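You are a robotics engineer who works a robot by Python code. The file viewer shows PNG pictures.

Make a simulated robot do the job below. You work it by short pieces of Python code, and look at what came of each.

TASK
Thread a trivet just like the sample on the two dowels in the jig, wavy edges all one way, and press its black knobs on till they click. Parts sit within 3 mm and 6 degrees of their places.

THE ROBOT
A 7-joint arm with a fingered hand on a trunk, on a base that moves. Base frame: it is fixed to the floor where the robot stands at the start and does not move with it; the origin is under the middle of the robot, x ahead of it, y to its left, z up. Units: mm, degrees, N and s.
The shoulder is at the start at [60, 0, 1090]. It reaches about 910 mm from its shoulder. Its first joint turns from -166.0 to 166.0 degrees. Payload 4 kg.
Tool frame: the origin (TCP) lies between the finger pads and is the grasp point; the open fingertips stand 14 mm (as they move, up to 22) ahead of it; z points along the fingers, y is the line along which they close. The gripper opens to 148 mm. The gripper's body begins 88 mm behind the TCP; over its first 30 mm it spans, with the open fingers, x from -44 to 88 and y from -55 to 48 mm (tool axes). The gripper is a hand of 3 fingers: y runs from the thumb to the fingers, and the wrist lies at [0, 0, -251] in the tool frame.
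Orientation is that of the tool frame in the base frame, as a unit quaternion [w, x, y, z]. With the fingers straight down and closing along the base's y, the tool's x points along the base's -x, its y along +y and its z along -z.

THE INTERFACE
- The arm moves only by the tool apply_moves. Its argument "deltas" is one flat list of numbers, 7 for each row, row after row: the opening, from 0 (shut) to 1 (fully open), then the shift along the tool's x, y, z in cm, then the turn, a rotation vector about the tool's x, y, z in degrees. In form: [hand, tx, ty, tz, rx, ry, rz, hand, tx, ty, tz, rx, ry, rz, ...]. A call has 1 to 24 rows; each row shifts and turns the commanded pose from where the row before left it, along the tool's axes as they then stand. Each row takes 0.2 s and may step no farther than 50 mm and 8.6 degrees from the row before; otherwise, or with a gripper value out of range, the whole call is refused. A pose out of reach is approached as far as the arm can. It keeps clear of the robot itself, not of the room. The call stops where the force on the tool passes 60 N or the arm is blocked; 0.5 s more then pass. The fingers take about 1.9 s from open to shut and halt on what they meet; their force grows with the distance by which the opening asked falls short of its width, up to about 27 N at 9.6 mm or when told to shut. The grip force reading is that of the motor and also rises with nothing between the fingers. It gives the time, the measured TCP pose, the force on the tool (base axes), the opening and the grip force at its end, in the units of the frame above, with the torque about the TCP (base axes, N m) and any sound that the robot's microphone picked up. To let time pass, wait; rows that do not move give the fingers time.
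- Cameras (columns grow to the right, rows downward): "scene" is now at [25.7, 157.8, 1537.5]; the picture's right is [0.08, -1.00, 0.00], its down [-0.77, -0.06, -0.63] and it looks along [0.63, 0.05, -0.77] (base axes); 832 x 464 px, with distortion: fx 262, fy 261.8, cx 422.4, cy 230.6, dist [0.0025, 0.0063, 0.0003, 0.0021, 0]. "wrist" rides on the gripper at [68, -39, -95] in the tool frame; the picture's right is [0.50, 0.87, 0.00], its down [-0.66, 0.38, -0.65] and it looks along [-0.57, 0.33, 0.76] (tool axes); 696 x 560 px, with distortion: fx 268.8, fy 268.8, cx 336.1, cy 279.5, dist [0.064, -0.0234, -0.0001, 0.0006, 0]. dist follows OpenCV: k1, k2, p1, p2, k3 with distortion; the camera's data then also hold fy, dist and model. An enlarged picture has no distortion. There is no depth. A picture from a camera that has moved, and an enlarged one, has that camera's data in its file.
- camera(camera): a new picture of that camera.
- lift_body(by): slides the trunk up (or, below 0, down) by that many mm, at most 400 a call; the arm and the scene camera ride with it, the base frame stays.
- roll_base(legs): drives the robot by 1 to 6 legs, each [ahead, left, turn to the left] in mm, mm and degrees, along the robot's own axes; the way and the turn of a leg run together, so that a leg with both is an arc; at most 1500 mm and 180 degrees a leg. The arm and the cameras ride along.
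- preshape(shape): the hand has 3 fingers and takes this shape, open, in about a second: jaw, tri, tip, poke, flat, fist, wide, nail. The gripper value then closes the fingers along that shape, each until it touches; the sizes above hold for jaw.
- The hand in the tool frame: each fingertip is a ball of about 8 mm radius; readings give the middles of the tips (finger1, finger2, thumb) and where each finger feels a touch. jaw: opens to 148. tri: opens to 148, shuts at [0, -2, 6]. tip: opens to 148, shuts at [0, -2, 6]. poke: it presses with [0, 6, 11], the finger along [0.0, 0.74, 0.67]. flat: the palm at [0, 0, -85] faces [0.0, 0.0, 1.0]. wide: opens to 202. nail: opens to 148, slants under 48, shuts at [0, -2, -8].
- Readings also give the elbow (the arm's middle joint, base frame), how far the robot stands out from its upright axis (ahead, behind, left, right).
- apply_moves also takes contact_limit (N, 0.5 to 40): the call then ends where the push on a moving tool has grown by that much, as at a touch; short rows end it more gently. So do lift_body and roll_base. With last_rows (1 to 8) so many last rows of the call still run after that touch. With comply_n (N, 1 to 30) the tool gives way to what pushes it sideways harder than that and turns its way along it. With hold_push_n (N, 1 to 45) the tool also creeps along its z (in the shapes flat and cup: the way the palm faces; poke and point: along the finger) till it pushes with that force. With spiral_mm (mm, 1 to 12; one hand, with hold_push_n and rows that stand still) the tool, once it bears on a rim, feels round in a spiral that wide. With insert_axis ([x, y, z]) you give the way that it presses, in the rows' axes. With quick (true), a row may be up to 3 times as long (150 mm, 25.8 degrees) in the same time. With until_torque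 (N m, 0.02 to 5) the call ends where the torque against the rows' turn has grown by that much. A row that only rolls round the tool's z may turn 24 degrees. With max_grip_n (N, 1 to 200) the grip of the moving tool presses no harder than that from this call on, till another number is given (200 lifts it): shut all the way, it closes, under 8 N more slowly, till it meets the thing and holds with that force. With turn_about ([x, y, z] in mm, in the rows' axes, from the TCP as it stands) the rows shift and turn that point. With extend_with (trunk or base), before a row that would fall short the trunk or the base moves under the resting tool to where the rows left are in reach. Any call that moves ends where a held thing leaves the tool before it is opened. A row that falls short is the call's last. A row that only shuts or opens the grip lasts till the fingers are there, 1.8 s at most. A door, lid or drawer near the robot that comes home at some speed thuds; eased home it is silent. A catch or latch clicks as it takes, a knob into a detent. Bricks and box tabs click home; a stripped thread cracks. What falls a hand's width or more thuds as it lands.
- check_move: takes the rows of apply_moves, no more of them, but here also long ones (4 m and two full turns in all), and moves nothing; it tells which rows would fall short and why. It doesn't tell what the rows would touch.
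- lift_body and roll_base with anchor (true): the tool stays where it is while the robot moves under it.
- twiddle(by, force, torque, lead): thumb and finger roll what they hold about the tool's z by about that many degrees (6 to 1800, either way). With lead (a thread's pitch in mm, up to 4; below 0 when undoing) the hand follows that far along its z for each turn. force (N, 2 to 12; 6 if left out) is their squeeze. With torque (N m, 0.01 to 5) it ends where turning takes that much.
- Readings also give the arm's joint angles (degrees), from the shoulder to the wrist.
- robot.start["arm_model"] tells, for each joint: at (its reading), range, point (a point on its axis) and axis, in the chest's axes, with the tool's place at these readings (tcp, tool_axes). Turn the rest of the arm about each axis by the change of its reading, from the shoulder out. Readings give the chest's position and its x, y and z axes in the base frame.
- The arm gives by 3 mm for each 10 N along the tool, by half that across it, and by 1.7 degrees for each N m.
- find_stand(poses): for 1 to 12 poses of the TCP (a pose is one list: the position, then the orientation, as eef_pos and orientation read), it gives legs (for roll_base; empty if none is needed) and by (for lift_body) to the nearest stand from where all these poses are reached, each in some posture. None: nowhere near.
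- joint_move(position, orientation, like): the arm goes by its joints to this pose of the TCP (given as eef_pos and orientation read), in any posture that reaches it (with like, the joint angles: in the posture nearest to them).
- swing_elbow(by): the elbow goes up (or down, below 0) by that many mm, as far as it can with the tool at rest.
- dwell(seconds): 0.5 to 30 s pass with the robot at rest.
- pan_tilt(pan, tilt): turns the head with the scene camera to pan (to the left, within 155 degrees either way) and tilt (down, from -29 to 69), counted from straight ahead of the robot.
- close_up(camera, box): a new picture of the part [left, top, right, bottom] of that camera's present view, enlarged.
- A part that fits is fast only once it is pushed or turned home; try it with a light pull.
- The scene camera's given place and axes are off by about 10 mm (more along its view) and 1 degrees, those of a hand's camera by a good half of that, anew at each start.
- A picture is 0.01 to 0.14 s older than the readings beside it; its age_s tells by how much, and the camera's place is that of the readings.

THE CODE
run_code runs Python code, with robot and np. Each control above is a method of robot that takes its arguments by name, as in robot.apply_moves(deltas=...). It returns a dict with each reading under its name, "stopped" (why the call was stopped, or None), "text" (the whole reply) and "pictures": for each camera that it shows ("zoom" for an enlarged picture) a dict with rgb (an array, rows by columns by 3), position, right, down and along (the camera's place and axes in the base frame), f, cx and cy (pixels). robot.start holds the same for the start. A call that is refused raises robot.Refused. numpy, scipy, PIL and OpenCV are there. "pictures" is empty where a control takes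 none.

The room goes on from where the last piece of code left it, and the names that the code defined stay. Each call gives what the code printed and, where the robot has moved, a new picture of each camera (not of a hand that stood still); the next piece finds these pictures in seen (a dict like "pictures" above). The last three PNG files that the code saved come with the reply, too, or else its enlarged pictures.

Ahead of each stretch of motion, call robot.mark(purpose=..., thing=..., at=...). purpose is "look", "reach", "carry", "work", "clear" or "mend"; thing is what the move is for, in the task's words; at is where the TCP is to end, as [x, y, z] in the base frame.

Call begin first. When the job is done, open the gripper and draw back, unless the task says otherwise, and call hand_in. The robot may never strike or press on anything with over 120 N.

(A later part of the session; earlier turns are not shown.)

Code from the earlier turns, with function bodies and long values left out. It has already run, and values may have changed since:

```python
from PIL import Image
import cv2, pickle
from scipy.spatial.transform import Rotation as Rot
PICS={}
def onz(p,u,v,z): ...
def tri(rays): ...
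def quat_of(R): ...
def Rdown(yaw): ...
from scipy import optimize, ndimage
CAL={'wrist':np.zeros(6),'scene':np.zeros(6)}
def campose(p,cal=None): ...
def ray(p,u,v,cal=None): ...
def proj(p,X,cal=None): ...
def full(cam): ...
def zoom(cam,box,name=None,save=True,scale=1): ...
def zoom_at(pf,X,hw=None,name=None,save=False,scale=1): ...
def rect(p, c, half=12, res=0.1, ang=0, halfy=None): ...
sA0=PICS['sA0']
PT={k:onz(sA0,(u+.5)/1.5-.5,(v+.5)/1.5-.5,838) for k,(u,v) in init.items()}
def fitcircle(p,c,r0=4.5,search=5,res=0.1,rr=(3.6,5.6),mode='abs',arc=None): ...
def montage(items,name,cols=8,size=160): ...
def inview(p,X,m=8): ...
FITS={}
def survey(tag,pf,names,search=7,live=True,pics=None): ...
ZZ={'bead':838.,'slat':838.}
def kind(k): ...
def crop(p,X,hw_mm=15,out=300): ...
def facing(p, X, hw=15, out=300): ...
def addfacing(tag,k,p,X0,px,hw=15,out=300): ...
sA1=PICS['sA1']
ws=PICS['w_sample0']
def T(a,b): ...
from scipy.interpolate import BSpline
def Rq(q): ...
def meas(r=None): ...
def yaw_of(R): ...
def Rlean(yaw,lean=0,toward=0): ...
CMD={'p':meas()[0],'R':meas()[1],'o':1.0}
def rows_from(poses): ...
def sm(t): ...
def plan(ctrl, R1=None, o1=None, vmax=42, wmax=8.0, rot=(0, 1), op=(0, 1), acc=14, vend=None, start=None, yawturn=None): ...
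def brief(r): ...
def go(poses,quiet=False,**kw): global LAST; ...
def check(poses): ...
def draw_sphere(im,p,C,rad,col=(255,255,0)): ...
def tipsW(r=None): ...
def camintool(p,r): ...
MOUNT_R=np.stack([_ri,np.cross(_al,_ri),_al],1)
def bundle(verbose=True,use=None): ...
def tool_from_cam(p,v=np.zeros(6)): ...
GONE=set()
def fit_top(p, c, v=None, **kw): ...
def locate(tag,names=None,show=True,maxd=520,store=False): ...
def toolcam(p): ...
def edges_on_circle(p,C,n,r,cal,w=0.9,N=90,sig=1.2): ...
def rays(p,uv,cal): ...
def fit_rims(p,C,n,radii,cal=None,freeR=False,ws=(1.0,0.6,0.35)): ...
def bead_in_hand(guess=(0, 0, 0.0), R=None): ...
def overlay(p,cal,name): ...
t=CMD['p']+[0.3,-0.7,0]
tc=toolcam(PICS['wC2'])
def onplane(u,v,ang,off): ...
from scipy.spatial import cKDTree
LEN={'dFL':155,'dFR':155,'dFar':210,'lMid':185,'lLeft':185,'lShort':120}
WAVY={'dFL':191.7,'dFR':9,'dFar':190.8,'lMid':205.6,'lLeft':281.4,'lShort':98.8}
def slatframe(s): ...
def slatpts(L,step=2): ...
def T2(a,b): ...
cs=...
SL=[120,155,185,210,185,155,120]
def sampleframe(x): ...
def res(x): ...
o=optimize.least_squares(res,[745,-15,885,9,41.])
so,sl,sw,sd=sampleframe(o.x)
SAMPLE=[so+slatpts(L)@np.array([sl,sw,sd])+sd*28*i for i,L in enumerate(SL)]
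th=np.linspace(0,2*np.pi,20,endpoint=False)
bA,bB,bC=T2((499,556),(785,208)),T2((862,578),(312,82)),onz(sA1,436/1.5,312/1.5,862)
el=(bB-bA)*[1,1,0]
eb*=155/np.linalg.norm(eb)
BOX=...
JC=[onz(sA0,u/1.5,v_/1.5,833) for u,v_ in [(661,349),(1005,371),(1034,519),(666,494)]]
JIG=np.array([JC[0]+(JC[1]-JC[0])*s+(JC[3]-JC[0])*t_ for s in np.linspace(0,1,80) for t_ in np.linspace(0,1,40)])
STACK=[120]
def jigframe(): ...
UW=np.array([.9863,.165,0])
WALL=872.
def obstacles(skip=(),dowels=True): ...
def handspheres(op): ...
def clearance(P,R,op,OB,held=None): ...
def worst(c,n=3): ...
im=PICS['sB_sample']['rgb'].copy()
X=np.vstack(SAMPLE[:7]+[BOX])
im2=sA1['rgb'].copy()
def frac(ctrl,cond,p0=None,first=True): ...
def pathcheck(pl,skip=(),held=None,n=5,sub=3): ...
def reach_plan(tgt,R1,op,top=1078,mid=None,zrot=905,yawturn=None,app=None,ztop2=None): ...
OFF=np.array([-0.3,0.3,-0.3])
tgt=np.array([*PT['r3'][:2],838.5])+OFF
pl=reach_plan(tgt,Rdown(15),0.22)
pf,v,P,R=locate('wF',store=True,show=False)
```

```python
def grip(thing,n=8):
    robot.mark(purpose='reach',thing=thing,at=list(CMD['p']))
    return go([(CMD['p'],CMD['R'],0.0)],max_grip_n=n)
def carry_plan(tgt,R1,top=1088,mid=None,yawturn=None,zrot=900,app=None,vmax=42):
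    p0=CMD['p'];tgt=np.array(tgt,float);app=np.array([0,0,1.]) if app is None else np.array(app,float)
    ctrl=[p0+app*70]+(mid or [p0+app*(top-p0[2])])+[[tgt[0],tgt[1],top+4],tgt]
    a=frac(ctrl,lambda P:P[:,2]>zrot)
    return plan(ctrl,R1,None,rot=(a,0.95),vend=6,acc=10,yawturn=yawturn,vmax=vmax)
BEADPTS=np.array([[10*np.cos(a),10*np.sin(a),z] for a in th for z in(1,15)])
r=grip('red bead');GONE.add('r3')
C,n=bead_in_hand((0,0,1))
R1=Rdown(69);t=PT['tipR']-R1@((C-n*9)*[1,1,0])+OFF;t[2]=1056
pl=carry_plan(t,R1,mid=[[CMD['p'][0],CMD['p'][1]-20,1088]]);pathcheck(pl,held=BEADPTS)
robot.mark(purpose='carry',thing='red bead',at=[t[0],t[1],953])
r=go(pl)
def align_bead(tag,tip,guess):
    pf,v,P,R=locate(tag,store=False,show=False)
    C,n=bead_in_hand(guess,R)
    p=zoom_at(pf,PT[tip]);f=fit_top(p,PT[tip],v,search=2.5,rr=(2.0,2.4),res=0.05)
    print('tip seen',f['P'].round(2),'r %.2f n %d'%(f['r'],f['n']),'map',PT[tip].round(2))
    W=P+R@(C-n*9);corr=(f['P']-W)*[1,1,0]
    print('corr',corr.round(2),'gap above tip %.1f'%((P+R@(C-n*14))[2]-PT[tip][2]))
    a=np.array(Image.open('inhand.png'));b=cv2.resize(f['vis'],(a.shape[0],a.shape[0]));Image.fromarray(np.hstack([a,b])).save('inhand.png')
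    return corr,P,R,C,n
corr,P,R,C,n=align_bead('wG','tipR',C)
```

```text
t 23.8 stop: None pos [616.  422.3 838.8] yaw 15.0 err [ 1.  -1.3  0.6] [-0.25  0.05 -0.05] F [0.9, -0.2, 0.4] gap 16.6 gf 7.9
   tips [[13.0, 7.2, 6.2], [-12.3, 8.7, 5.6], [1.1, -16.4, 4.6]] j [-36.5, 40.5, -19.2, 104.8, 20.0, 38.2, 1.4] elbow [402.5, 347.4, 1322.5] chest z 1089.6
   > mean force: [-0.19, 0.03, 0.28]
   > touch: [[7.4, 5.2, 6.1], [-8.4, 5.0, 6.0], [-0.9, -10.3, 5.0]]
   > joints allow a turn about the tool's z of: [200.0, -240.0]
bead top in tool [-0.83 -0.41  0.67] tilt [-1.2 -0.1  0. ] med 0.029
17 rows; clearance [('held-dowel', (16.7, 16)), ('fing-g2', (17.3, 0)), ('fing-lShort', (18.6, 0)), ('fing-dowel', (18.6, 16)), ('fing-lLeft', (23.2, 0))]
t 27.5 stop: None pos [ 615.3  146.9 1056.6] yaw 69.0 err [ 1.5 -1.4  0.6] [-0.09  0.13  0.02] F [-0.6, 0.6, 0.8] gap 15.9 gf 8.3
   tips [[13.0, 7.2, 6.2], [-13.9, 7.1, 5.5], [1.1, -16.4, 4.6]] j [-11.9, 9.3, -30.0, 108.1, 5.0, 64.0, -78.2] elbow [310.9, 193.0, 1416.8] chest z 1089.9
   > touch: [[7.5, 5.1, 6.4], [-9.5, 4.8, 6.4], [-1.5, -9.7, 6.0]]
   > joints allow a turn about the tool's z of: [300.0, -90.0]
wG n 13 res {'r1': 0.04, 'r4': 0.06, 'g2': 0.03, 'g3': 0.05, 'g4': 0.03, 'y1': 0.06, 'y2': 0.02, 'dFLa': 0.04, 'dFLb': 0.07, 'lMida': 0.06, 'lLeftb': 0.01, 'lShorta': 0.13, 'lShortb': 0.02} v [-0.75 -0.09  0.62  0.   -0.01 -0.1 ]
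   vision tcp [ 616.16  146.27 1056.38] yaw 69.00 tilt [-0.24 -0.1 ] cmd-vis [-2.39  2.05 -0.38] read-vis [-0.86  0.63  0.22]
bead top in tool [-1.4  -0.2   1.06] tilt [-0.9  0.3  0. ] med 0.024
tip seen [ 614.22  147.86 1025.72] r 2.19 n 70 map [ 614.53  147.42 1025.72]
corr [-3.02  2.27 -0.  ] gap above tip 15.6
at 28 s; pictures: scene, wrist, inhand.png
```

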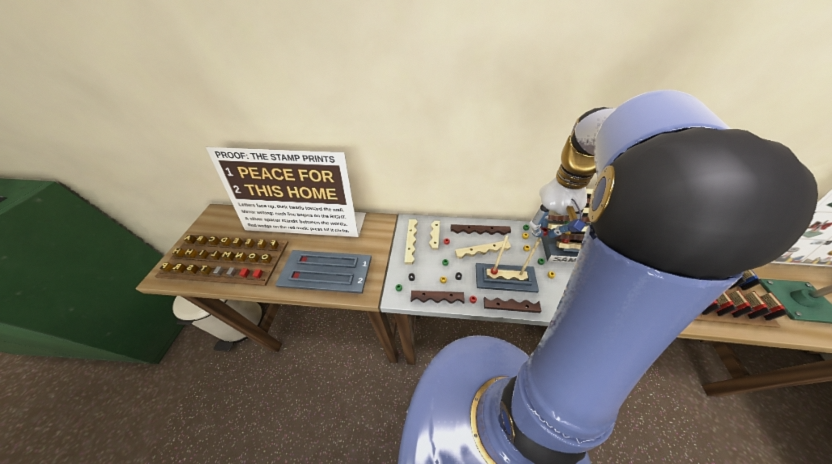

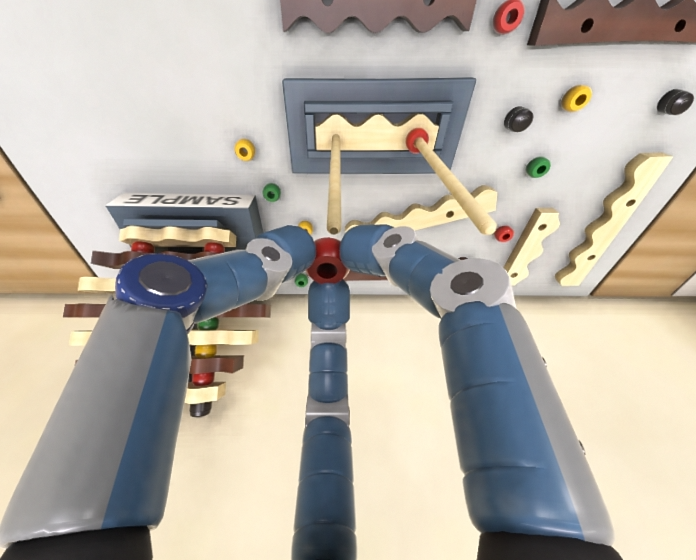

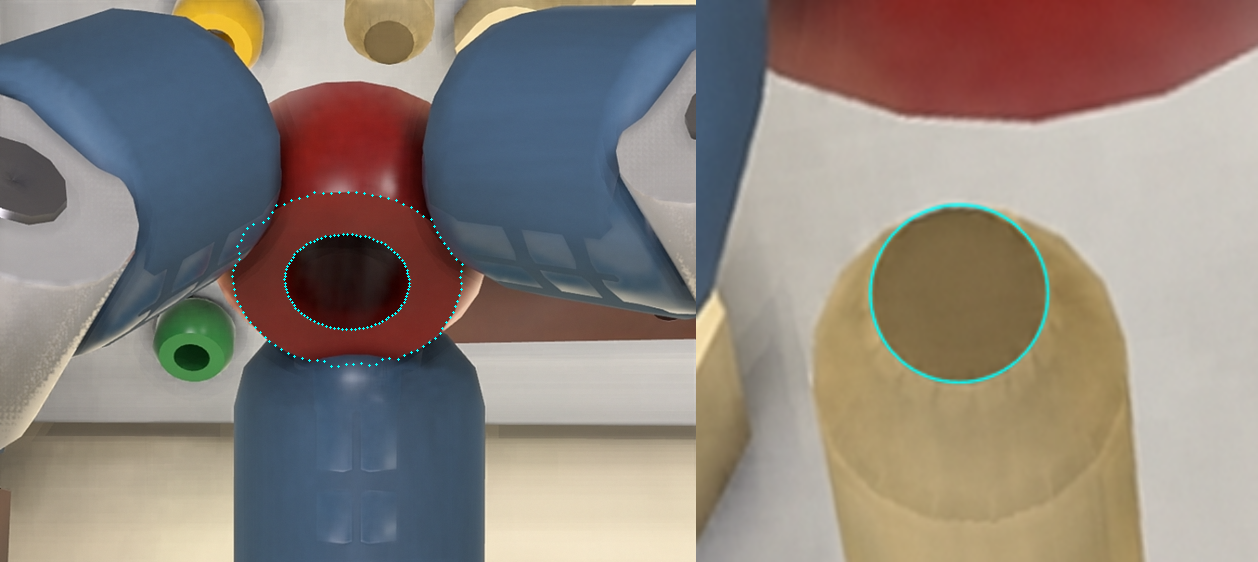

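```python
TIPSEEN=P+R@(C-n*9)+corr
t=CMD['p']+[-2.0,1.45,-12]
r=go(plan([t],vmax=8,acc=4))
pf,v,P,R=locate('wH',show=False)
C,n=bead_in_hand(C,R)
corr=(TIPSEEN-(P+R@(C-n*9)))*[1,1,0];print(corr.round(2))
```

```text
t 28.6 stop: None pos [ 613.7  147.9 1044.4] yaw 69.0 err [ 1.9 -1.9  0.4] [-0.23  0.04  0.02] F [-0.4, 0.0, 0.1] gap 16.5 gf 8.0
   tips [[13.0, 7.2, 6.2], [-12.9, 7.8, 5.7], [1.1, -16.4, 4.6]] j [-12.0, 9.5, -29.7, 110.1, 5.2, 61.7, -78.1] elbow [314.5, 194.4, 1412.9] chest z 1089.9
   > touch: [[8.6, 5.3, 6.0], [-8.8, 5.0, 5.6], [-1.1, -9.3, 5.5]]
   > joints allow a turn about the tool's z of: [310.0, -90.0]
wH n 15 res {'r1': 0.03, 'r4': 0.04, 'g2': 0.04, 'g3': 0.09, 'g4': 0.07, 'y1': 0.05, 'y2': 0.1, 'dFLb': 0.09, 'dFara': 2.5, 'dFarb': 0.06, 'lMida': 0.04, 'lLefta': 0.11, 'lLeftb': 0.03, 'lShorta': 0.12, 'lShortb': 0.07} v [ 0.88  1.08  0.03  0.05 -0.04 -0.06]
   vision tcp [ 613.09  148.49 1044.18] yaw 68.98 tilt [-0.18 -0.14] cmd-vis [-1.33  1.28 -0.18] read-vis [ 0.61 -0.59  0.22]
bead top in tool [-1.09 -0.19  0.73] tilt [ 0.  -0.1  0. ] med 0.024
[ 0.17 -0.08  0.  ]
at 29 s; pictures: scene, wrist, inhand.png
```

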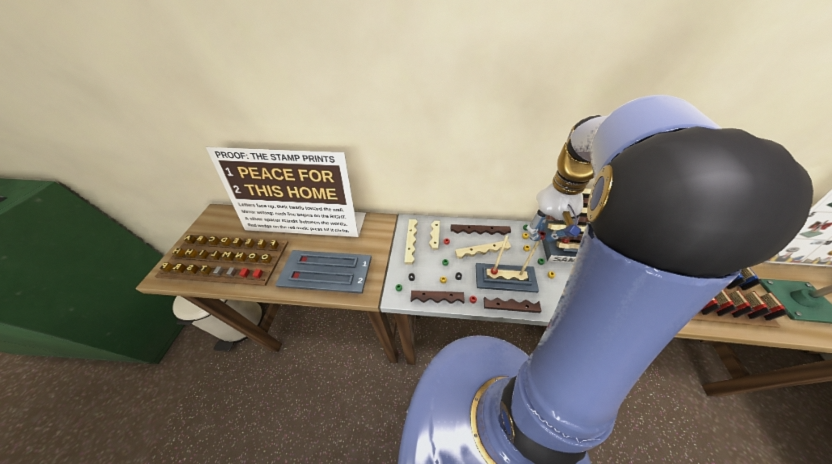

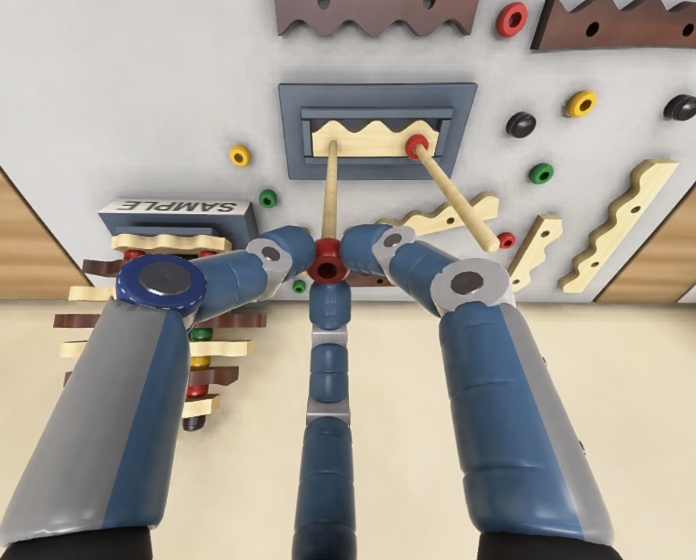

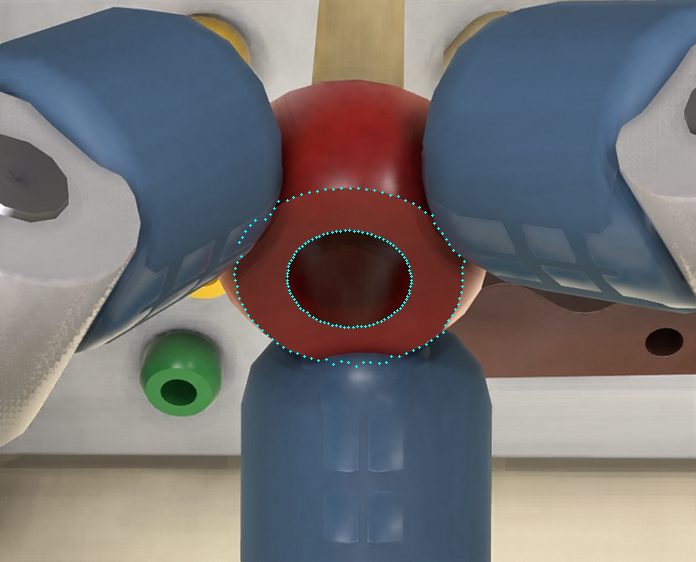

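```python
def thread(xy,zthru,zend,thing,op,lim=3):
    z0=CMD['p'][2];nrow=int(np.ceil((z0-zthru)/5))
    robot.mark(purpose='carry',thing=thing,at=[xy[0],xy[1],zend])
    poses=[(np.array([xy[0],xy[1],z]),CMD['R'],0.0) for z in np.linspace(z0,zthru,nrow+1)[1:]]
    r=go(poses,quiet=True,contact_limit=lim)
    if r['stopped'] or 'a touch' in r['text'] or np.linalg.norm(r['force'])>2.8:
        print('TOUCH');brief(r);return False
    print('through: F',r['force'],'z',r['eef_pos'][2])
    if zend<zthru-0.5:
        r=go(plan([[xy[0],xy[1],zend]],vmax=14,acc=5),quiet=True)
        print('down: F',r['force'],'pos',r['eef_pos'],r['stopped'])
        if r['stopped'] or np.linalg.norm(r['force'])>4:brief(r);return False
    robot.mark(purpose='clear',thing=thing,at=list(CMD['p']))
    r=go([(CMD['p'],CMD['R'],op)])
    return True
ok=thread(CMD['p'][:2]+corr[:2]+[0.3,-0.2],1024,953,'red bead',0.2)
zoom('wrist',[230,100,500,317],'g');
```

```text
through: F [-0.1, 0.6, 0.3] z 1022.7
down: F [-0.4, 0.0, -0.4] pos [612.8, 148.6, 952.2] None
t 32.9 stop: None pos [612.6 148.6 952.6] yaw 68.9 err [ 0.4 -0.9 -0.4] [-0.2   0.15 -0.09] F [-0.1, -0.9, 0.1] gap 30.0 gf 0.0
   tips [[19.9, 11.6, 6.4], [-18.4, 11.0, 5.7], [0.3, -23.8, 4.9]] j [-11.6, 18.6, -30.5, 117.8, 12.6, 46.8, -84.6] elbow [359.5, 213.4, 1399.0] chest z 1089.8
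   > mean force: [-0.27, 0.17, -0.06]
   > joints allow a turn about the tool's z of: [300.0, -100.0]
   > heard: thud
at 33 s; pictures: scene, wrist, g.png
```

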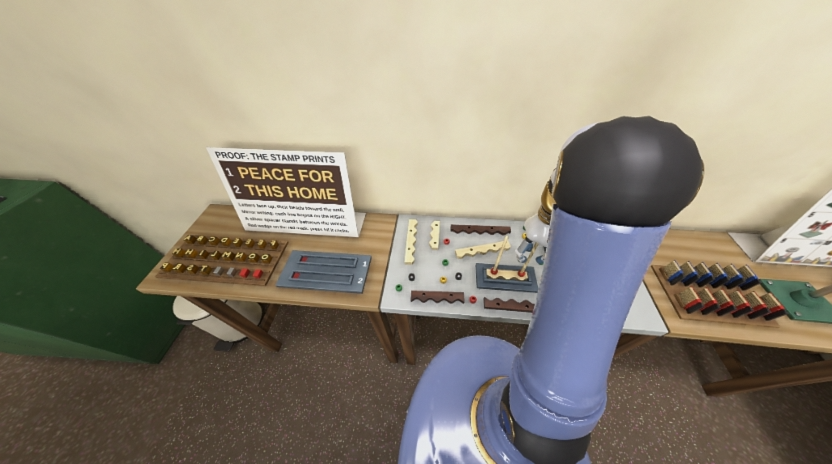

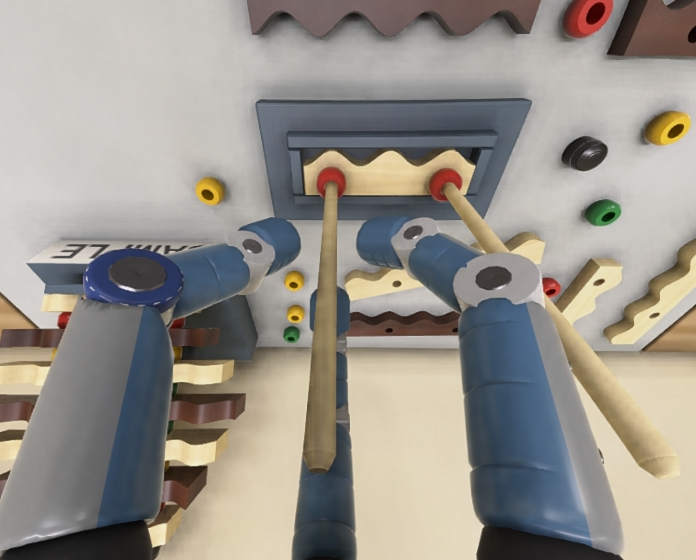

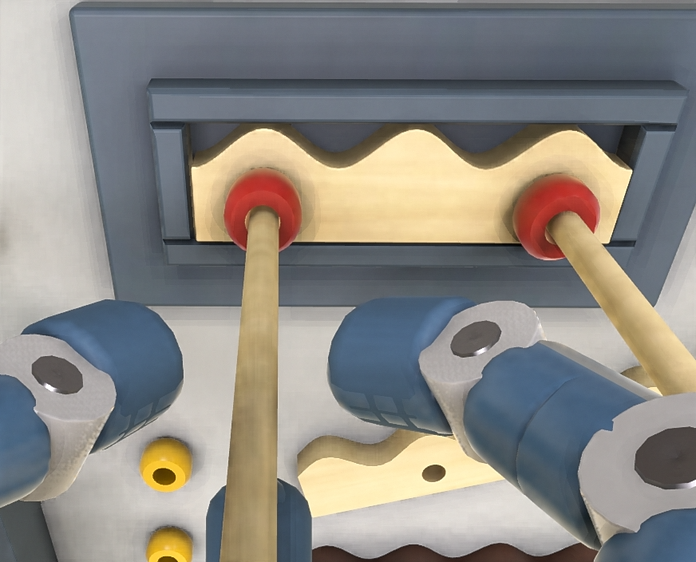

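```python
def see_tips(pf,v,update=False,name='m1'):
    it=[];out={}
    for k in ['tipL','tipR']:
        if not inview(pf,PT[k],10):continue
        p=zoom_at(pf,PT[k]);f=fit_top(p,PT[k],v,search=2,rr=(2.0,2.4),res=0.05)
        print(k,'seen-map',(f['P']-PT[k]).round(2),'r %.2f n %d'%(f['r'],f['n']));it.append((k,f['vis']))
        f['p']={a:b for a,b in p.items() if a!='rgb'};out[k]=f
    if it:montage(it,name,2,300)
    return out
pf,v,P,R=locate('wI',store=True,show=False)
o=see_tips(pf,v)
for s in LEN:
    c,e,w=slatframe(s);wa=np.degrees(np.arctan2(w[1],w[0]))%360
    OB=obstacles([s]);T_=c-3.3*w;T_[2]=838.5
    print(s,c.round(1),'wavy %.1f'%wa,[(round(wa-180+dy),[worst(clearance(T_,Rdown(wa-180+dy),op,OB),1)[0] for op in (0.42,)]) for dy in (0,120,-120)])
```

```text
wI n 13 res {'r1': 0.02, 'r4': 0.06, 'g2': 0.05, 'g4': 0.04, 'y1': 0.08, 'y2': 0.03, 'y3': 0.05, 'y4': 0.04, 'dFara': 0.08, 'dFarb': 0.1, 'lMidb': 0.05, 'lLefta': 0.02, 'lShortb': 0.11} v [ 0.46  0.06  0.5  -0.    0.01  0.07]
   vision tcp [613.36 148.18 953.11] yaw 68.98 tilt [-0.2  -0.14] cmd-vis [-1.12  1.3  -0.11] read-vis [-0.76  0.42 -0.51]
tipL seen-map [0.31 0.09 0.  ] r 1.96 n 62
tipR seen-map [1.03 0.59 0.  ] r 2.22 n 72
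dFL [494.4 377.5 836.8] wavy 191.9 [(12, [('fing-y1', 15.6)]), (132, [('fing-y1', 15.6)]), (-108, [('fing-y1', 15.6)])]
dFR [514.3 165.1 836.8] wavy 9.2 [(-171, [('fing-jig', 2.6)]), (-51, [('fing-jig', 2.6)]), (-291, [('fing-jig', 2.6)])]
dFar [781.3 284.2 836.8] wavy 190.9 [(11, [('wall', 2.1)]), (131, [('wall', -11.4)]), (-109, [('wall', -50.9)])]
lMid [696.4 266.9 836.8] wavy 205.7 [(26, [('fing-jig', 11.9)]), (146, [('fing-jig', 11.9)]), (-94, [('fing-jig', 11.9)])]
lLeft [672.4 512.  836.8] wavy 281.6 [(102, [('fing-lShort', 14.4)]), (222, [('fing-lShort', 14.4)]), (-18, [('fing-lShort', 14.4)])]
lShort [718.  431.3 836.8] wavy 99.0 [(-81, [('fing-r4', -0.6)]), (39, [('fing-r4', -0.6)]), (-201, [('fing-r4', -0.6)])]
at 33 s; pictures: m1.png
```

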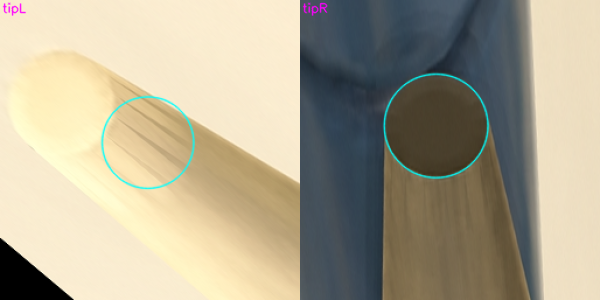

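```python
FITS[('wI','tipR')]=o['tipR']
p=zoom_at(pf,PT['tipL']);f=fit_top(p,PT['tipL']+[2.13,3.75,0],v,search=0.6,rr=(2.0,2.4),res=0.05);f['p']={a:b for a,b in p.items() if a!='rgb'};print(f['P']-PT['tipL'],f['r']);FITS[('wI','tipL')]=f
V=bundle();print(PT['tipL'].round(2),PT['tipR'].round(2))
def slat_target(s,dy=0,z=838.5):
    c,e,w=slatframe(s);wa=np.degrees(np.arctan2(w[1],w[0]))%360
    T_=c-3.3*w;T_[2]=z
    return T_+OFF,Rdown(wa-180+dy)
tgt,R1=slat_target('dFL')
pl=reach_plan(tgt,R1,0.42)
pathcheck(pl,['dFL']);check(pl)
```

```text
[1.98730832 3.77655278 0.        ] 2.2860151350096607
wrist [ 2.64  2.13  2.1  -0.31  0.08 -0.43] sd [0.36 2.79 3.24 0.03 0.07 0.08]
scene [ -0.65   2.48 -15.7    0.34  -0.09   1.26] sd [1.09 2.78 3.37 0.06 0.09 0.1 ]
{'bead': np.float64(838.1986053686087), 'slat': np.float64(838.131920479406)} [4.22 4.22 0.81 0.46]
rms mm 0.063 [(('w0', 'tipL'), [0.14, 0.5])]
s0 [ 0.23 -0.12 -0.01  0.01 -0.    0.  ]
sA [-0.24  0.15 -0.06 -0.    0.    0.01]
w0 [ 0.19 -0.19  0.42  0.04  0.01 -0.09]
wA [ 0.12  0.38 -0.5   0.01 -0.06  0.02]
wB [-0.38  0.86  0.29  0.02 -0.07 -0.01]
wC [ 0.03 -0.55 -0.08 -0.04 -0.04  0.09]
wD [-0.31 -0.46 -0.12 -0.06  0.07  0.  ]
wE [ 0.15  0.17 -0.97  0.05  0.03 -0.05]
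wF [ 0.17 -0.26  0.38 -0.05  0.05 -0.04]
wI [0.17 0.19 0.52 0.01 0.01 0.08]
[ 600.67  226.34 1027.56] [ 613.64  147.46 1027.49]
18 rows; clearance [('fing-dowel', (8.7, 3)), ('fing-y1', (15.3, 17)), ('palm-dowel', (15.7, 0)), ('fing-k1', (28.4, 17)), ('fing-k2', (35.0, 17))]
18 rows: every row is in reach
fingertips at the last pose, as now bent (base frame): [[504.0, 399.0, 832.0], [512.0, 361.0, 832.0], [474.0, 373.0, 833.0]]
at 33 s; pictures: scene, wrist, 303_zoom.png
```

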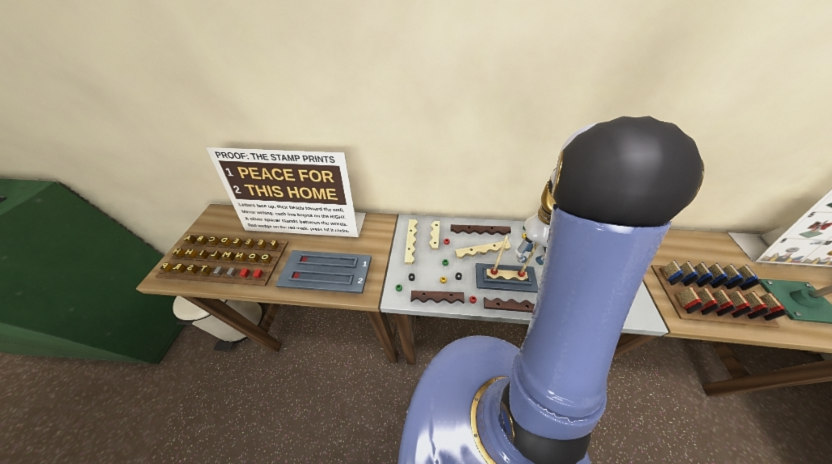

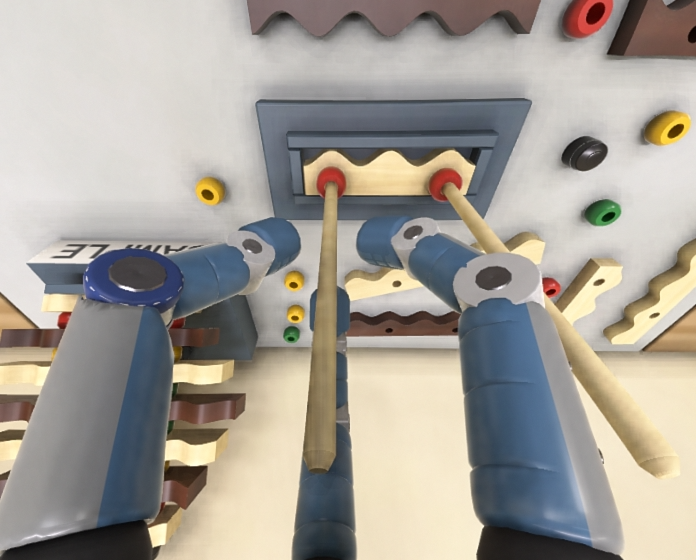

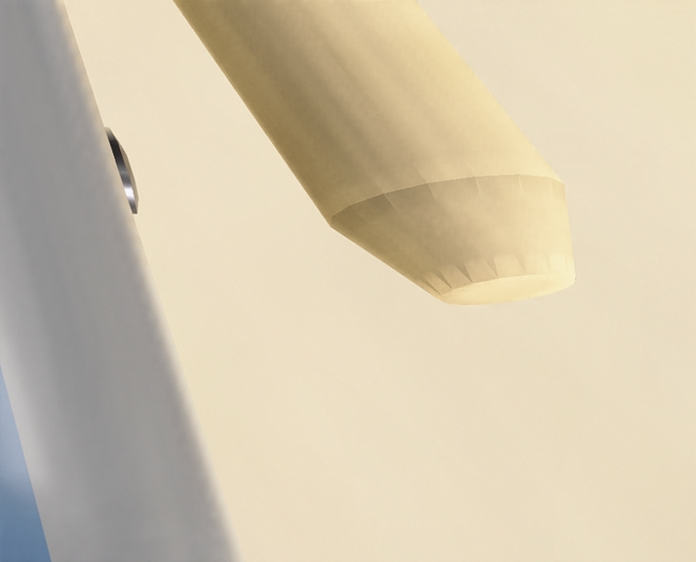

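```python
import inspect
_b=bundle
def bundle(verbose=True,use=None):
    V=_b(verbose,use)
    dz=836.5-ZZ['bead']
    # hold the height gauge: shift the map and both cameras together
    for k in PT:
        if any(kk==k for _,kk in FITS):PT[k]=PT[k]+[0,0,dz]
    for k in ZZ:ZZ[k]+=dz
    CAL['wrist']=CAL['wrist']+np.r_[MOUNT_R.T@[0,0,-dz],0,0,0]
    ps_=PICS['sA'];Rs=np.stack([ps_['right'],ps_['down'],ps_['along']],1);CAL['scene']=CAL['scene']+np.r_[Rs.T@[0,0,dz],0,0,0]
    print('gauge',round(dz,2),CAL['wrist'].round(2))
    return V
V=bundle(False);print(PT['tipL'].round(2),PT['tipR'].round(2),ZZ)
pf,v,P,R=locate('wI2',show=False)
tgt,R1=slat_target('dFL')
pl=reach_plan(tgt,R1,0.42)
robot.mark(purpose='reach',thing='dark slat',at=list(tgt))
r=go(pl)
pf,v,P,R=locate('wJ',store=True,show=False)
print('holes in tool',(R.T@(PT['dFLa']-P)).round(1),(R.T@(PT['dFLb']-P)).round(1))
Image.fromarray(pf['rgb'][:8,:8]).save('x.png')
```

```text
gauge -1.7 [ 2.64  1.01  3.38 -0.31  0.08 -0.43]
[ 600.67  226.34 1025.86] [ 613.64  147.46 1025.79] {'bead': np.float64(836.5), 'slat': np.float64(836.4333219583192)}
wI2 n 12 res {'r1': 0.02, 'r4': 0.06, 'g2': 0.03, 'g4': 0.02, 'y1': 0.04, 'y2': 0.01, 'y3': 0.03, 'y4': 0.02, 'dFarb': 0.07, 'lMidb': 0.03, 'lLefta': 0.05, 'lShortb': 0.2} v [ 0.27  0.18  0.49  0.01 -0.01  0.07]
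   vision tcp [613.46 147.97 953.19] yaw 68.96 tilt [-0.2  -0.15] cmd-vis [-1.23  1.52 -0.19] read-vis [-0.86  0.63 -0.59]
t 36.8 stop: None pos [497.1 378.6 838.3] yaw 11.9 err [0.4 0.5 0.1] [ 0.02 -0.16  0.03] F [0.3, 0.2, 0.7] gap 61.0 gf 0.0
   tips [[34.3, 19.5, 6.1], [-34.7, 18.6, 6.3], [0.3, -39.8, 5.4]] j [-34.9, 26.7, -10.0, 131.8, 11.7, 22.2, 13.8] elbow [359.2, 301.6, 1376.0] chest z 1089.4
   > joints allow a turn about the tool's z of: [210.0, -260.0]
wJ n 15 res {'r1': 0.04, 'g2': 0.03, 'g3': 0.03, 'g4': 0.11, 'y1': 0.02, 'y2': 0.1, 'y3': 0.05, 'dFLa': 0.05, 'dFLb': 0.02, 'dFRa': 0.01, 'dFRb': 0.02, 'dFarb': 0.11, 'lMida': 0.03, 'lMidb': 0.01, 'lShorta': 0.19} v [-0.38  0.21  0.47 -0.03  0.05  0.02]
   vision tcp [497.05 376.92 838.11] yaw 12.03 tilt [0.05 0.06] cmd-vis [-0.3   1.21  0.09] read-vis [0.05 1.68 0.19]
holes in tool [40.9 -3.   1.7] [-39.1  -3.2   1.6]
at 37 s; pictures: scene, wrist, x.png
```

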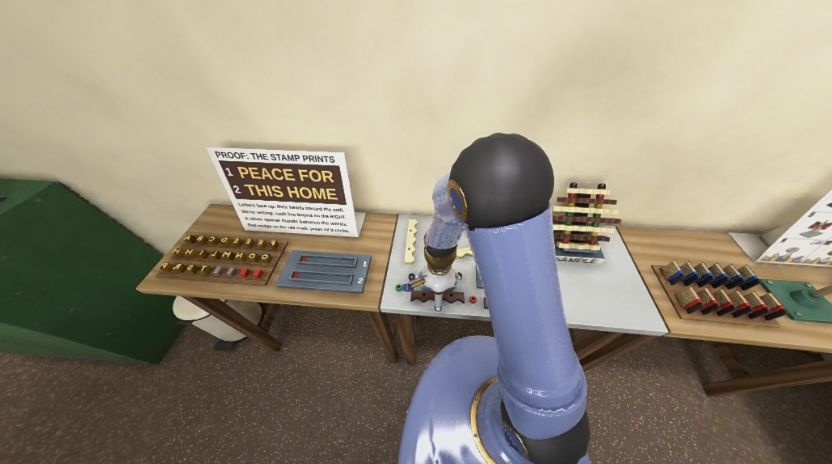

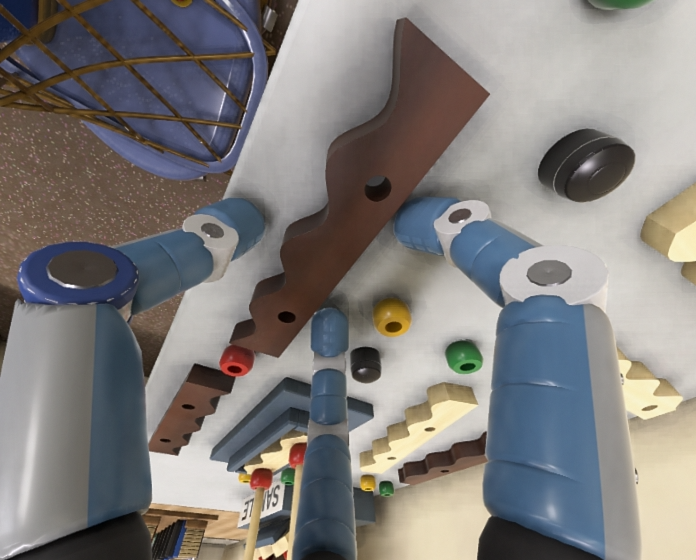

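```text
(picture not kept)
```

```python
def slat_model(L):
    pts=[];
    for sx,g in((40,0),(-40,1)):
        for a in np.linspace(0,2*np.pi,72,endpoint=False):pts.append((sx+4.61*np.cos(a),4.61*np.sin(a),-np.cos(a),-np.sin(a),g))
    for x in np.arange(-L/2+2,L/2-1.9,1.5):
        pts.append((x,-11,0,-1,2));s=-5*2*np.pi/40*np.sin(2*np.pi*x/40);nn=np.hypot(s,1)
        pts.append((x,15+5*np.cos(2*np.pi*x/40),-s/nn,1/nn,3))
    for sx in(-1,1):
        for y in np.arange(-9.5,13.5+5*np.cos(np.pi*L/40),1.0):pts.append((sx*L/2,y,sx,0,4))
    return np.array(pts)
def slat_in_hand(L,c,B,verbose=True,ws=(2.5,1.5,0.8,0.5,0.4),tf=toolcam,cal=None,cam='wrist',out='inhand.png'):
    # c: top centre, B: columns along, wavy, up (in the tool frame)
    pf=tf(full(cam));M=slat_model(L);c=np.array(c,float);B=np.array(B,float)
    pics=[tf(zoom_at(pf,c+B[:,0]*40)),tf(zoom_at(pf,c-B[:,0]*40))]
    uv=proj(pf,c+np.c_[M[:,:2],0*M[:,0]]@B.T,cal);H,W=pf['rgb'].shape[:2]
    lo=np.maximum(uv.min(0)-15,0);hi=np.minimum(uv.max(0)+15,[W-1,H-1]);pics.append(tf(zoom(cam,[*lo,*hi])))
    ims=[cv2.GaussianBlur(p['rgb'].astype(np.float32),(0,0),s) for p,s in zip(pics,(1.3,1.3,0.7))]
    o,_=campose(pf,cal)
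    for w in ws:
        obs=[];ol=(o-c)@B
        for j,p in enumerate(pics):
            m=M[M[:,4]==j] if j<2 else M[M[:,4]>=2]
            side=14*((ol[0]-m[:,0])*m[:,2]+(ol[1]-m[:,1])*m[:,3])/(ol[2]+14)
            m=m[(side<0)|(side>w+0.5)]
            ts=np.arange(-w,w+1e-6,0.04);X2=m[None,:,:2]+ts[:,None,None]*m[None,:,2:4]
            X=c+X2[...,0:1]*B[:,0]+X2[...,1:2]*B[:,1]
            uv=proj(p,X.reshape(-1,3),cal).reshape(len(ts),len(m),2).astype(np.float32)
            s=np.log(cv2.remap(ims[j],uv[...,0],uv[...,1],cv2.INTER_LINEAR)+12)
            g=np.linalg.norm(ndimage.gaussian_filter1d(s,2,axis=0,order=1,mode='nearest'),axis=2);k=g.argmax(0)
            h_,w_=p['rgb'].shape[:2];ins=(uv[...,0].min(0)>2)&(uv[...,0].max(0)<w_-3)&(uv[...,1].min(0)>2)&(uv[...,1].max(0)<h_-3)
            ins&=p['rgb'][np.clip(uv[0,:,1],0,h_-1).astype(int),np.clip(uv[0,:,0],0,w_-1).astype(int)].astype(int)@[1,0,-1]>8
            ok=(k>1)&(k<len(ts)-2)&(g.max(0)>0.003)&ins
            e=uv[k,np.arange(len(m))][ok];obs.append((m[ok],e,rays(p,e,cal)[1]))
        mm=np.vstack([a[0] for a in obs]);dd=np.vstack([a[2] for a in obs]);wt=np.where(mm[:,4]<2,1.5,1.0)
        def un(x):return c+x[:3],Rot.from_rotvec(x[3:]/40).as_matrix()@B
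        def res(x):
            c2,B2=un(x);X=(o+dd*((c2-o)@B2[:,2]/(dd@B2[:,2]))[:,None]-c2)@B2
            return ((X[:,:2]-mm[:,:2])*mm[:,2:4]).sum(1)*wt
        s=optimize.least_squares(res,np.zeros(6),loss='cauchy',f_scale=max(0.08,w/6));c,B=un(s.x)
    vis=[]
    for p,(m,e,_) in zip(pics,obs):
        im=p['rgb'].copy()
        for u,v_ in e:cv2.circle(im,(int(round(u)),int(round(v_))),1,(0,255,255),-1)
        vis.append(im)
    h_=vis[2].shape[0];sm_=np.vstack([cv2.resize(a,(a.shape[1]//2,h_//2),interpolation=cv2.INTER_AREA) for a in vis[:2]])
    Image.fromarray(np.hstack([vis[2][:sm_.shape[0]],sm_])).save(out)
    if verbose:print('slat c',c.round(2),'along',B[:,0].round(4),'up',np.degrees(B[:,2]*[1,1,0]).round(2),'med %.3f'%np.median(np.abs(s.fun)),'n',[int((mm[:,4]==g).sum()) for g in range(5)])
    return c,B
def slat_guess(s,P,R):
    c,e,w=slatframe(s);return R.T@(c-P),R.T@np.stack([e,w,[0,0,1.]],1)
c0,B0=slat_guess('dFL',P,R);print(c0.round(2),B0[:,0].round(4),np.degrees(B0[:,2]*[1,1,0]).round(2))
c1,B1=slat_in_hand(155,c0,B0)
r=grip('dark slat',12);GONE.update(['dFLa','dFLb'])
c1,B1=slat_in_hand(155,c1,B1)
```

```text
[ 0.89 -3.11  1.67] [1.0e+00 2.2e-03 9.0e-04] [ 0.05  0.06 -0.  ]
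slat c [ 0.77 -3.13  1.7 ] along [ 1.      0.0023 -0.001 ] up [-0.06  1.37 -0.  ] med 0.071 n [68, 71, 101, 98, 56]
t 38.1 stop: None pos [497.1 377.8 837.6] yaw 11.9 err [ 0.4 -0.3 -0.6] [ 0.11 -0.23  0.03] F [0.5, 0.5, -0.2] gap 40.8 gf 8.7
   tips [[22.1, 13.1, 6.2], [-25.6, 14.9, 5.3], [-0.2, -31.5, 6.9]] j [-34.9, 26.5, -10.0, 131.9, 11.7, 22.2, 13.8] elbow [361.7, 302.3, 1374.2] chest z 1089.4
   > mean force: [-0.06, 0.13, 0.18]
   > touch: [[21.3, 5.2, 6.5], -, [0.2, -23.8, 6.8]]
   > joints allow a turn about the tool's z of: [210.0, -260.0]
slat c [ 0.55 -4.14  2.33] along [ 9.998e-01 -1.950e-02  8.000e-04] up [ 0.07  1.02 -0.  ] med 0.078 n [68, 71, 89, 92, 56]
at 38 s; pictures: scene, wrist, inhand.png
```

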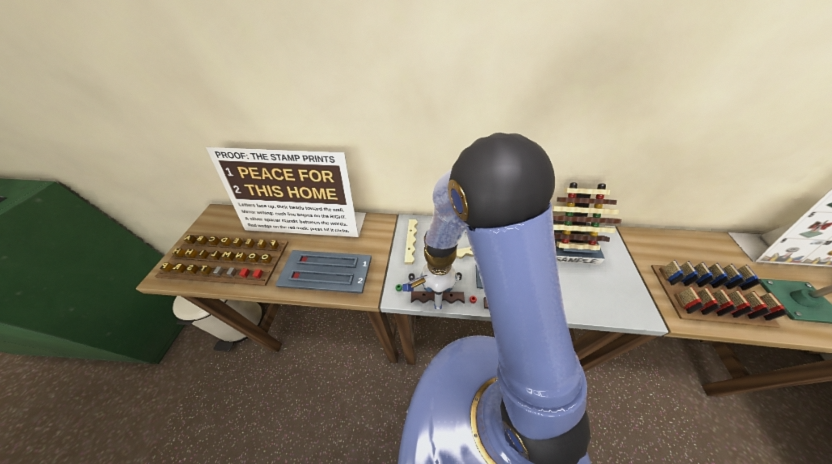

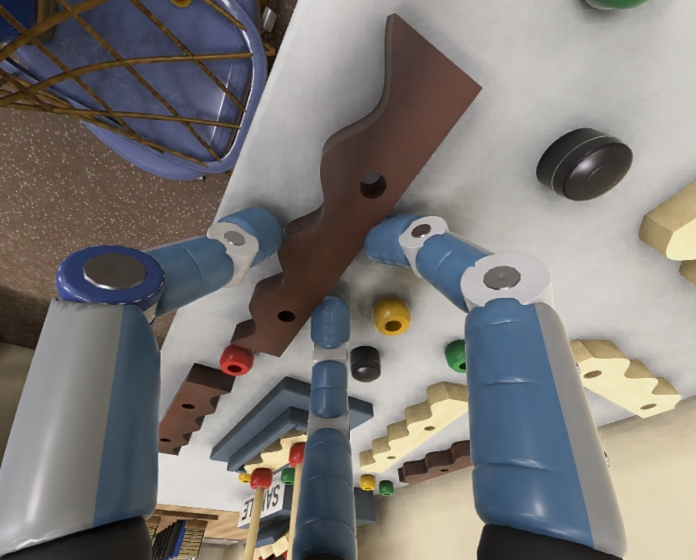

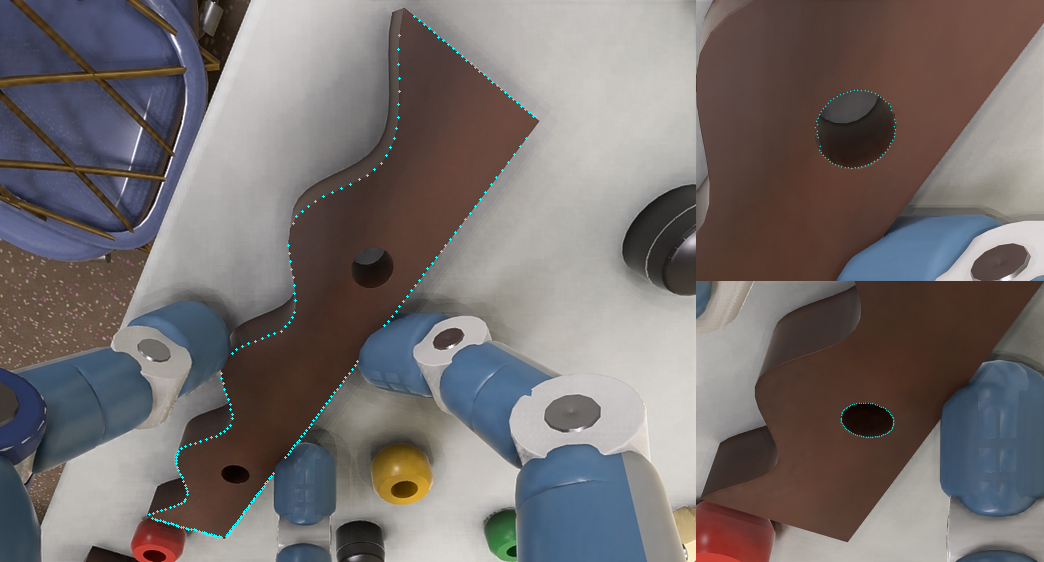

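```python
r=go([(CMD['p'],CMD['R'],0.0)]*2)
c1,B1=slat_in_hand(155,c1,B1)
```

```text
t 38.8 stop: None pos [497.  377.7 837.4] yaw 11.9 err [ 0.3 -0.4 -0.8] [ 0.11 -0.23  0.03] F [-1.1, -0.4, -0.1] gap 37.6 gf 12.4
   tips [[10.6, 12.5, 2.5], [-13.3, 12.3, 2.1], [0.3, -29.2, 5.5]] j [-34.9, 26.6, -10.0, 131.9, 11.7, 22.1, 13.8] elbow [361.7, 302.3, 1374.2] chest z 1089.4
   > mean force: [0.28, -0.26, 0.04]
   > touch: [[10.8, 7.3, 4.9], [-12.8, 6.8, 3.0], [0.4, -23.9, 5.5]]
   > joints allow a turn about the tool's z of: [210.0, -260.0]
slat c [ 0.07 -4.07  0.4 ] along [1.0e+00 2.2e-03 3.0e-04] up [ 0.02 -2.06 -0.  ] med 0.075 n [68, 70, 79, 90, 56]
at 39 s; pictures: scene, wrist, inhand.png
```

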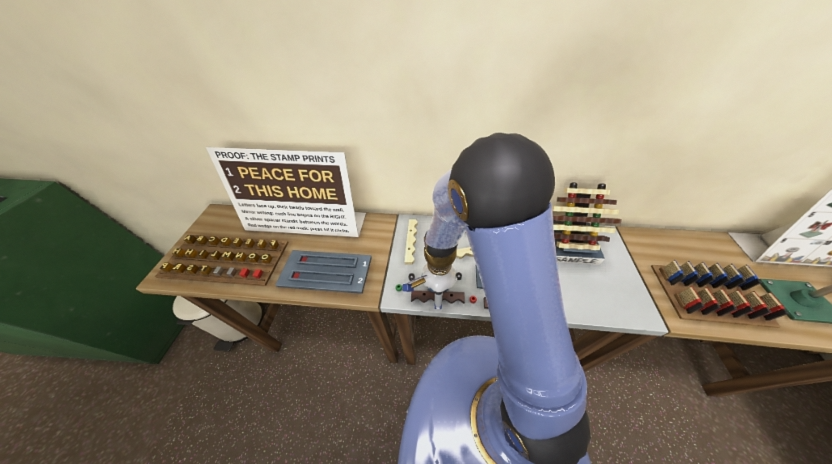

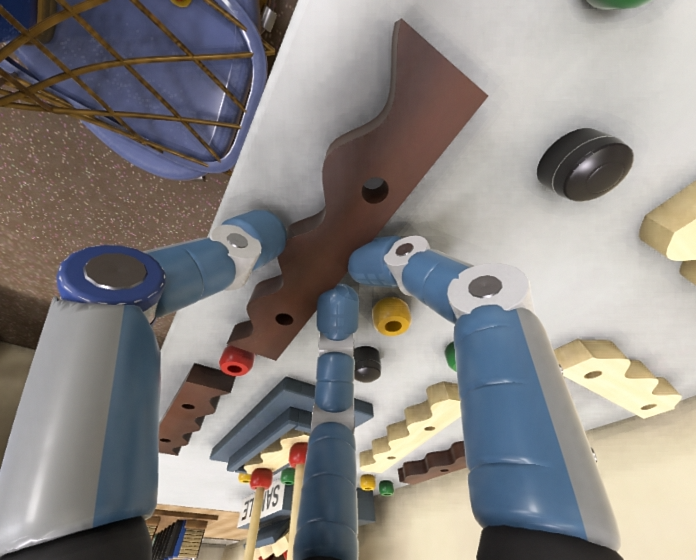

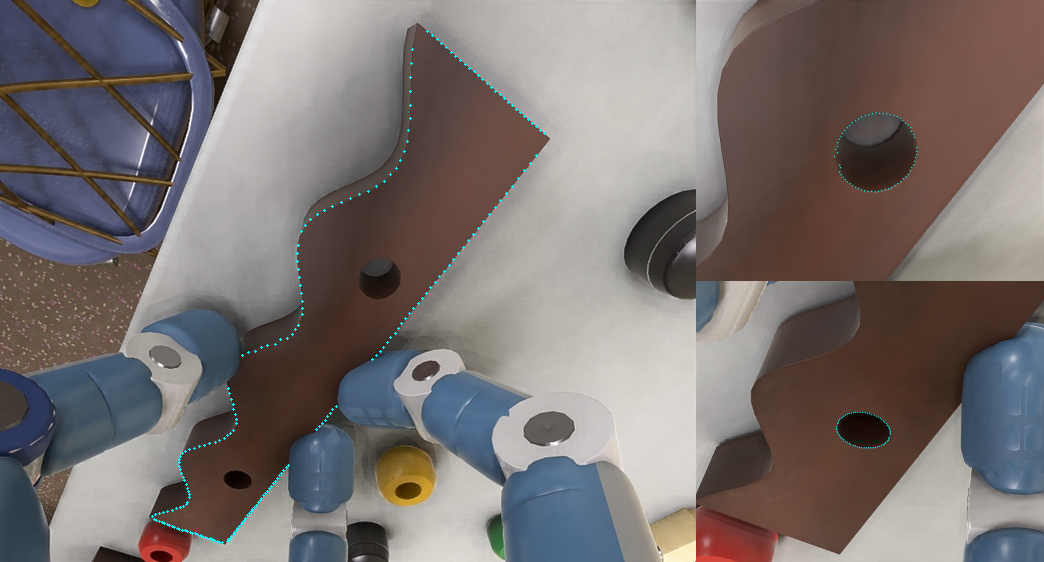

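```python
import re
src_patch=True
_np_log=np.log
def slat_in_hand(L,c,B,verbose=True,ws=(2.5,1.5,0.8,0.5,0.4),tf=toolcam,cal=None,cam='wrist',out='inhand.png'):
    pf=tf(full(cam));M=slat_model(L);c=np.array(c,float);B=np.array(B,float)
    pics=[tf(zoom_at(pf,c+B[:,0]*40)),tf(zoom_at(pf,c-B[:,0]*40))]
    uv=proj(pf,c+np.c_[M[:,:2],0*M[:,0]]@B.T,cal);H,W=pf['rgb'].shape[:2]
    lo=np.maximum(uv.min(0)-15,0);hi=np.minimum(uv.max(0)+15,[W-1,H-1]);pics.append(tf(zoom(cam,[*lo,*hi])))
    ims=[cv2.GaussianBlur(p['rgb'].astype(np.float32),(0,0),s) for p,s in zip(pics,(1.3,1.3,0.7))]
    o,_=campose(pf,cal)
    for w in ws:
        obs=[];ol=(o-c)@B
        for j,p in enumerate(pics):
            m=M[M[:,4]==j] if j<2 else M[M[:,4]>=2]
            side=14*((ol[0]-m[:,0])*m[:,2]+(ol[1]-m[:,1])*m[:,3])/(ol[2]+14)
            m=m[(side<0)|(side>w+0.5)]
            ts=np.arange(-w,w+1e-6,0.04);X2=m[None,:,:2]+ts[:,None,None]*m[None,:,2:4]
            X=c+X2[...,0:1]*B[:,0]+X2[...,1:2]*B[:,1]
            uv=proj(p,X.reshape(-1,3),cal).reshape(len(ts),len(m),2).astype(np.float32)
            s=cv2.remap(ims[j],uv[...,0],uv[...,1],cv2.INTER_LINEAR)
            g=np.linalg.norm(ndimage.gaussian_filter1d(s,2,axis=0,order=1,mode='nearest'),axis=2);k=g.argmax(0)
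            h_,w_=p['rgb'].shape[:2];ins=(uv[...,0].min(0)>2)&(uv[...,0].max(0)<w_-3)&(uv[...,1].min(0)>2)&(uv[...,1].max(0)<h_-3)
            ins&=p['rgb'][np.clip(uv[0,:,1],0,h_-1).astype(int),np.clip(uv[0,:,0],0,w_-1).astype(int)].astype(int)@[1,0,-1]>8
            ok=(k>1)&(k<len(ts)-2)&(g.max(0)>0.25)&ins
            e=uv[k,np.arange(len(m))][ok];obs.append((m[ok],e,rays(p,e,cal)[1]))
        mm=np.vstack([a[0] for a in obs]);dd=np.vstack([a[2] for a in obs]);wt=np.where(mm[:,4]<2,1.5,1.0)
        def un(x):return c+x[:3],Rot.from_rotvec(x[3:]/40).as_matrix()@B
        def res(x):
            c2,B2=un(x);X=(o+dd*((c2-o)@B2[:,2]/(dd@B2[:,2]))[:,None]-c2)@B2
            return ((X[:,:2]-mm[:,:2])*mm[:,2:4]).sum(1)*wt
        s=optimize.least_squares(res,np.zeros(6),loss='cauchy',f_scale=max(0.08,w/6));c,B=un(s.x)
    vis=[]
    for p,(m,e,_) in zip(pics,obs):
        im=p['rgb'].copy()
        for u,v_ in e:cv2.circle(im,(int(round(u)),int(round(v_))),1,(0,255,255),-1)
        vis.append(im)
    h_=vis[2].shape[0];sm_=np.vstack([cv2.resize(a,(a.shape[1]//2,h_//2),interpolation=cv2.INTER_AREA) for a in vis[:2]])
    Image.fromarray(np.hstack([vis[2][:sm_.shape[0]],sm_])).save(out)
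    if verbose:print('slat c',c.round(2),'along',B[:,0].round(4),'up',np.degrees(B[:,2]*[1,1,0]).round(2),'med %.3f'%np.median(np.abs(s.fun)),'n',[int((mm[:,4]==g).sum()) for g in range(5)])
    return c,B
c1,B1=slat_in_hand(155,c1,B1)
def slat_goal(c,B,ztop):
    # tool pose that puts the held slat level over the dowels, its top at ztop
    cj,e,w=jigframe();Bw=np.stack([np.cross(w,[0,0,1.]),w,[0,0,1.]],1);R=Bw@B.T
    return np.array([cj[0],cj[1],ztop])-R@c,R
def heldpts(L,c,B): return c+slatpts(L,4)@B.T
OFFD=np.array([-1.0,1.1,-0.2])
t,R1=slat_goal(c1,B1,1025.8+14+10);t=t+OFFD;print(t,yaw_of(R1))
p0=CMD['p']
pl=carry_plan(t,R1,top=1080,mid=[[p0[0],p0[1],1080]],vmax=36);pathcheck(pl,held=heldpts(155,c1,B1));check(pl)
robot.mark(purpose='carry',thing='dark slat',at=[t[0],t[1],950])
r=go(pl)
pf,v,P,R=locate('wK',store=True,show=False)
c1,B1=slat_in_hand(155,c1,B1)
```

```text
slat c [ 0.08 -4.09  0.43] along [1.e+00 3.e-03 8.e-04] up [ 0.05 -2.54 -0.  ] med 0.071 n [68, 70, 80, 90, 56]
[ 610.21410537  188.5960623  1049.85076539] 9.510953045099674
17 rows; clearance [('held-dowel', (10.4, 16)), ('held-r1', (16.0, 0)), ('fing-y1', (19.7, 0)), ('fing-dowel', (21.8, 16)), ('fing-k1', (44.9, 0))]
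17 rows: every row is in reach
fingertips at the last pose, as now bent (base frame): [[620.0, 201.0, 1048.0], [624.0, 176.0, 1048.0], [581.0, 183.0, 1045.0]]
t 42.6 stop: None pos [ 610.9  187.4 1050.9] yaw 9.7 err [ 0.7 -1.2  1. ] [ 0.02 -0.26  0.23] F [0.1, 0.0, -0.2] gap 36.4 gf 12.0
   tips [[9.8, 11.5, 2.3], [-13.5, 12.4, 1.5], [0.3, -29.2, 5.5]] j [-17.9, 10.2, -30.0, 108.2, 5.3, 65.2, -13.2] elbow [315.1, 205.2, 1414.7] chest z 1089.4
   > touch: [[10.4, 6.9, 3.8], [-12.2, 7.3, 3.6], [-0.5, -23.1, 5.2]]
   > joints allow a turn about the tool's z of: [240.0, -160.0]
wK n 7 res {'y2': 1.68, 'dFRa': 0.06, 'dFRb': 0.06, 'dFara': 0.03, 'dFarb': 0.05, 'lMida': 0.03, 'lMidb': 0.07} v [ 0.43 -1.17  1.1  -0.   -0.01 -0.03]
   vision tcp [ 610.32  187.14 1050.74] yaw 9.68 tilt [-2.32 -0.22] cmd-vis [-0.11  1.46 -0.89] read-vis [0.58 0.26 0.16]
slat c [ 0.21 -4.45  0.66] along [ 0.9999  0.0112 -0.0087] up [-0.46 -3.3  -0.  ] med 0.080 n [68, 71, 79, 88, 56]
at 43 s; pictures: scene, wrist, inhand.png
```

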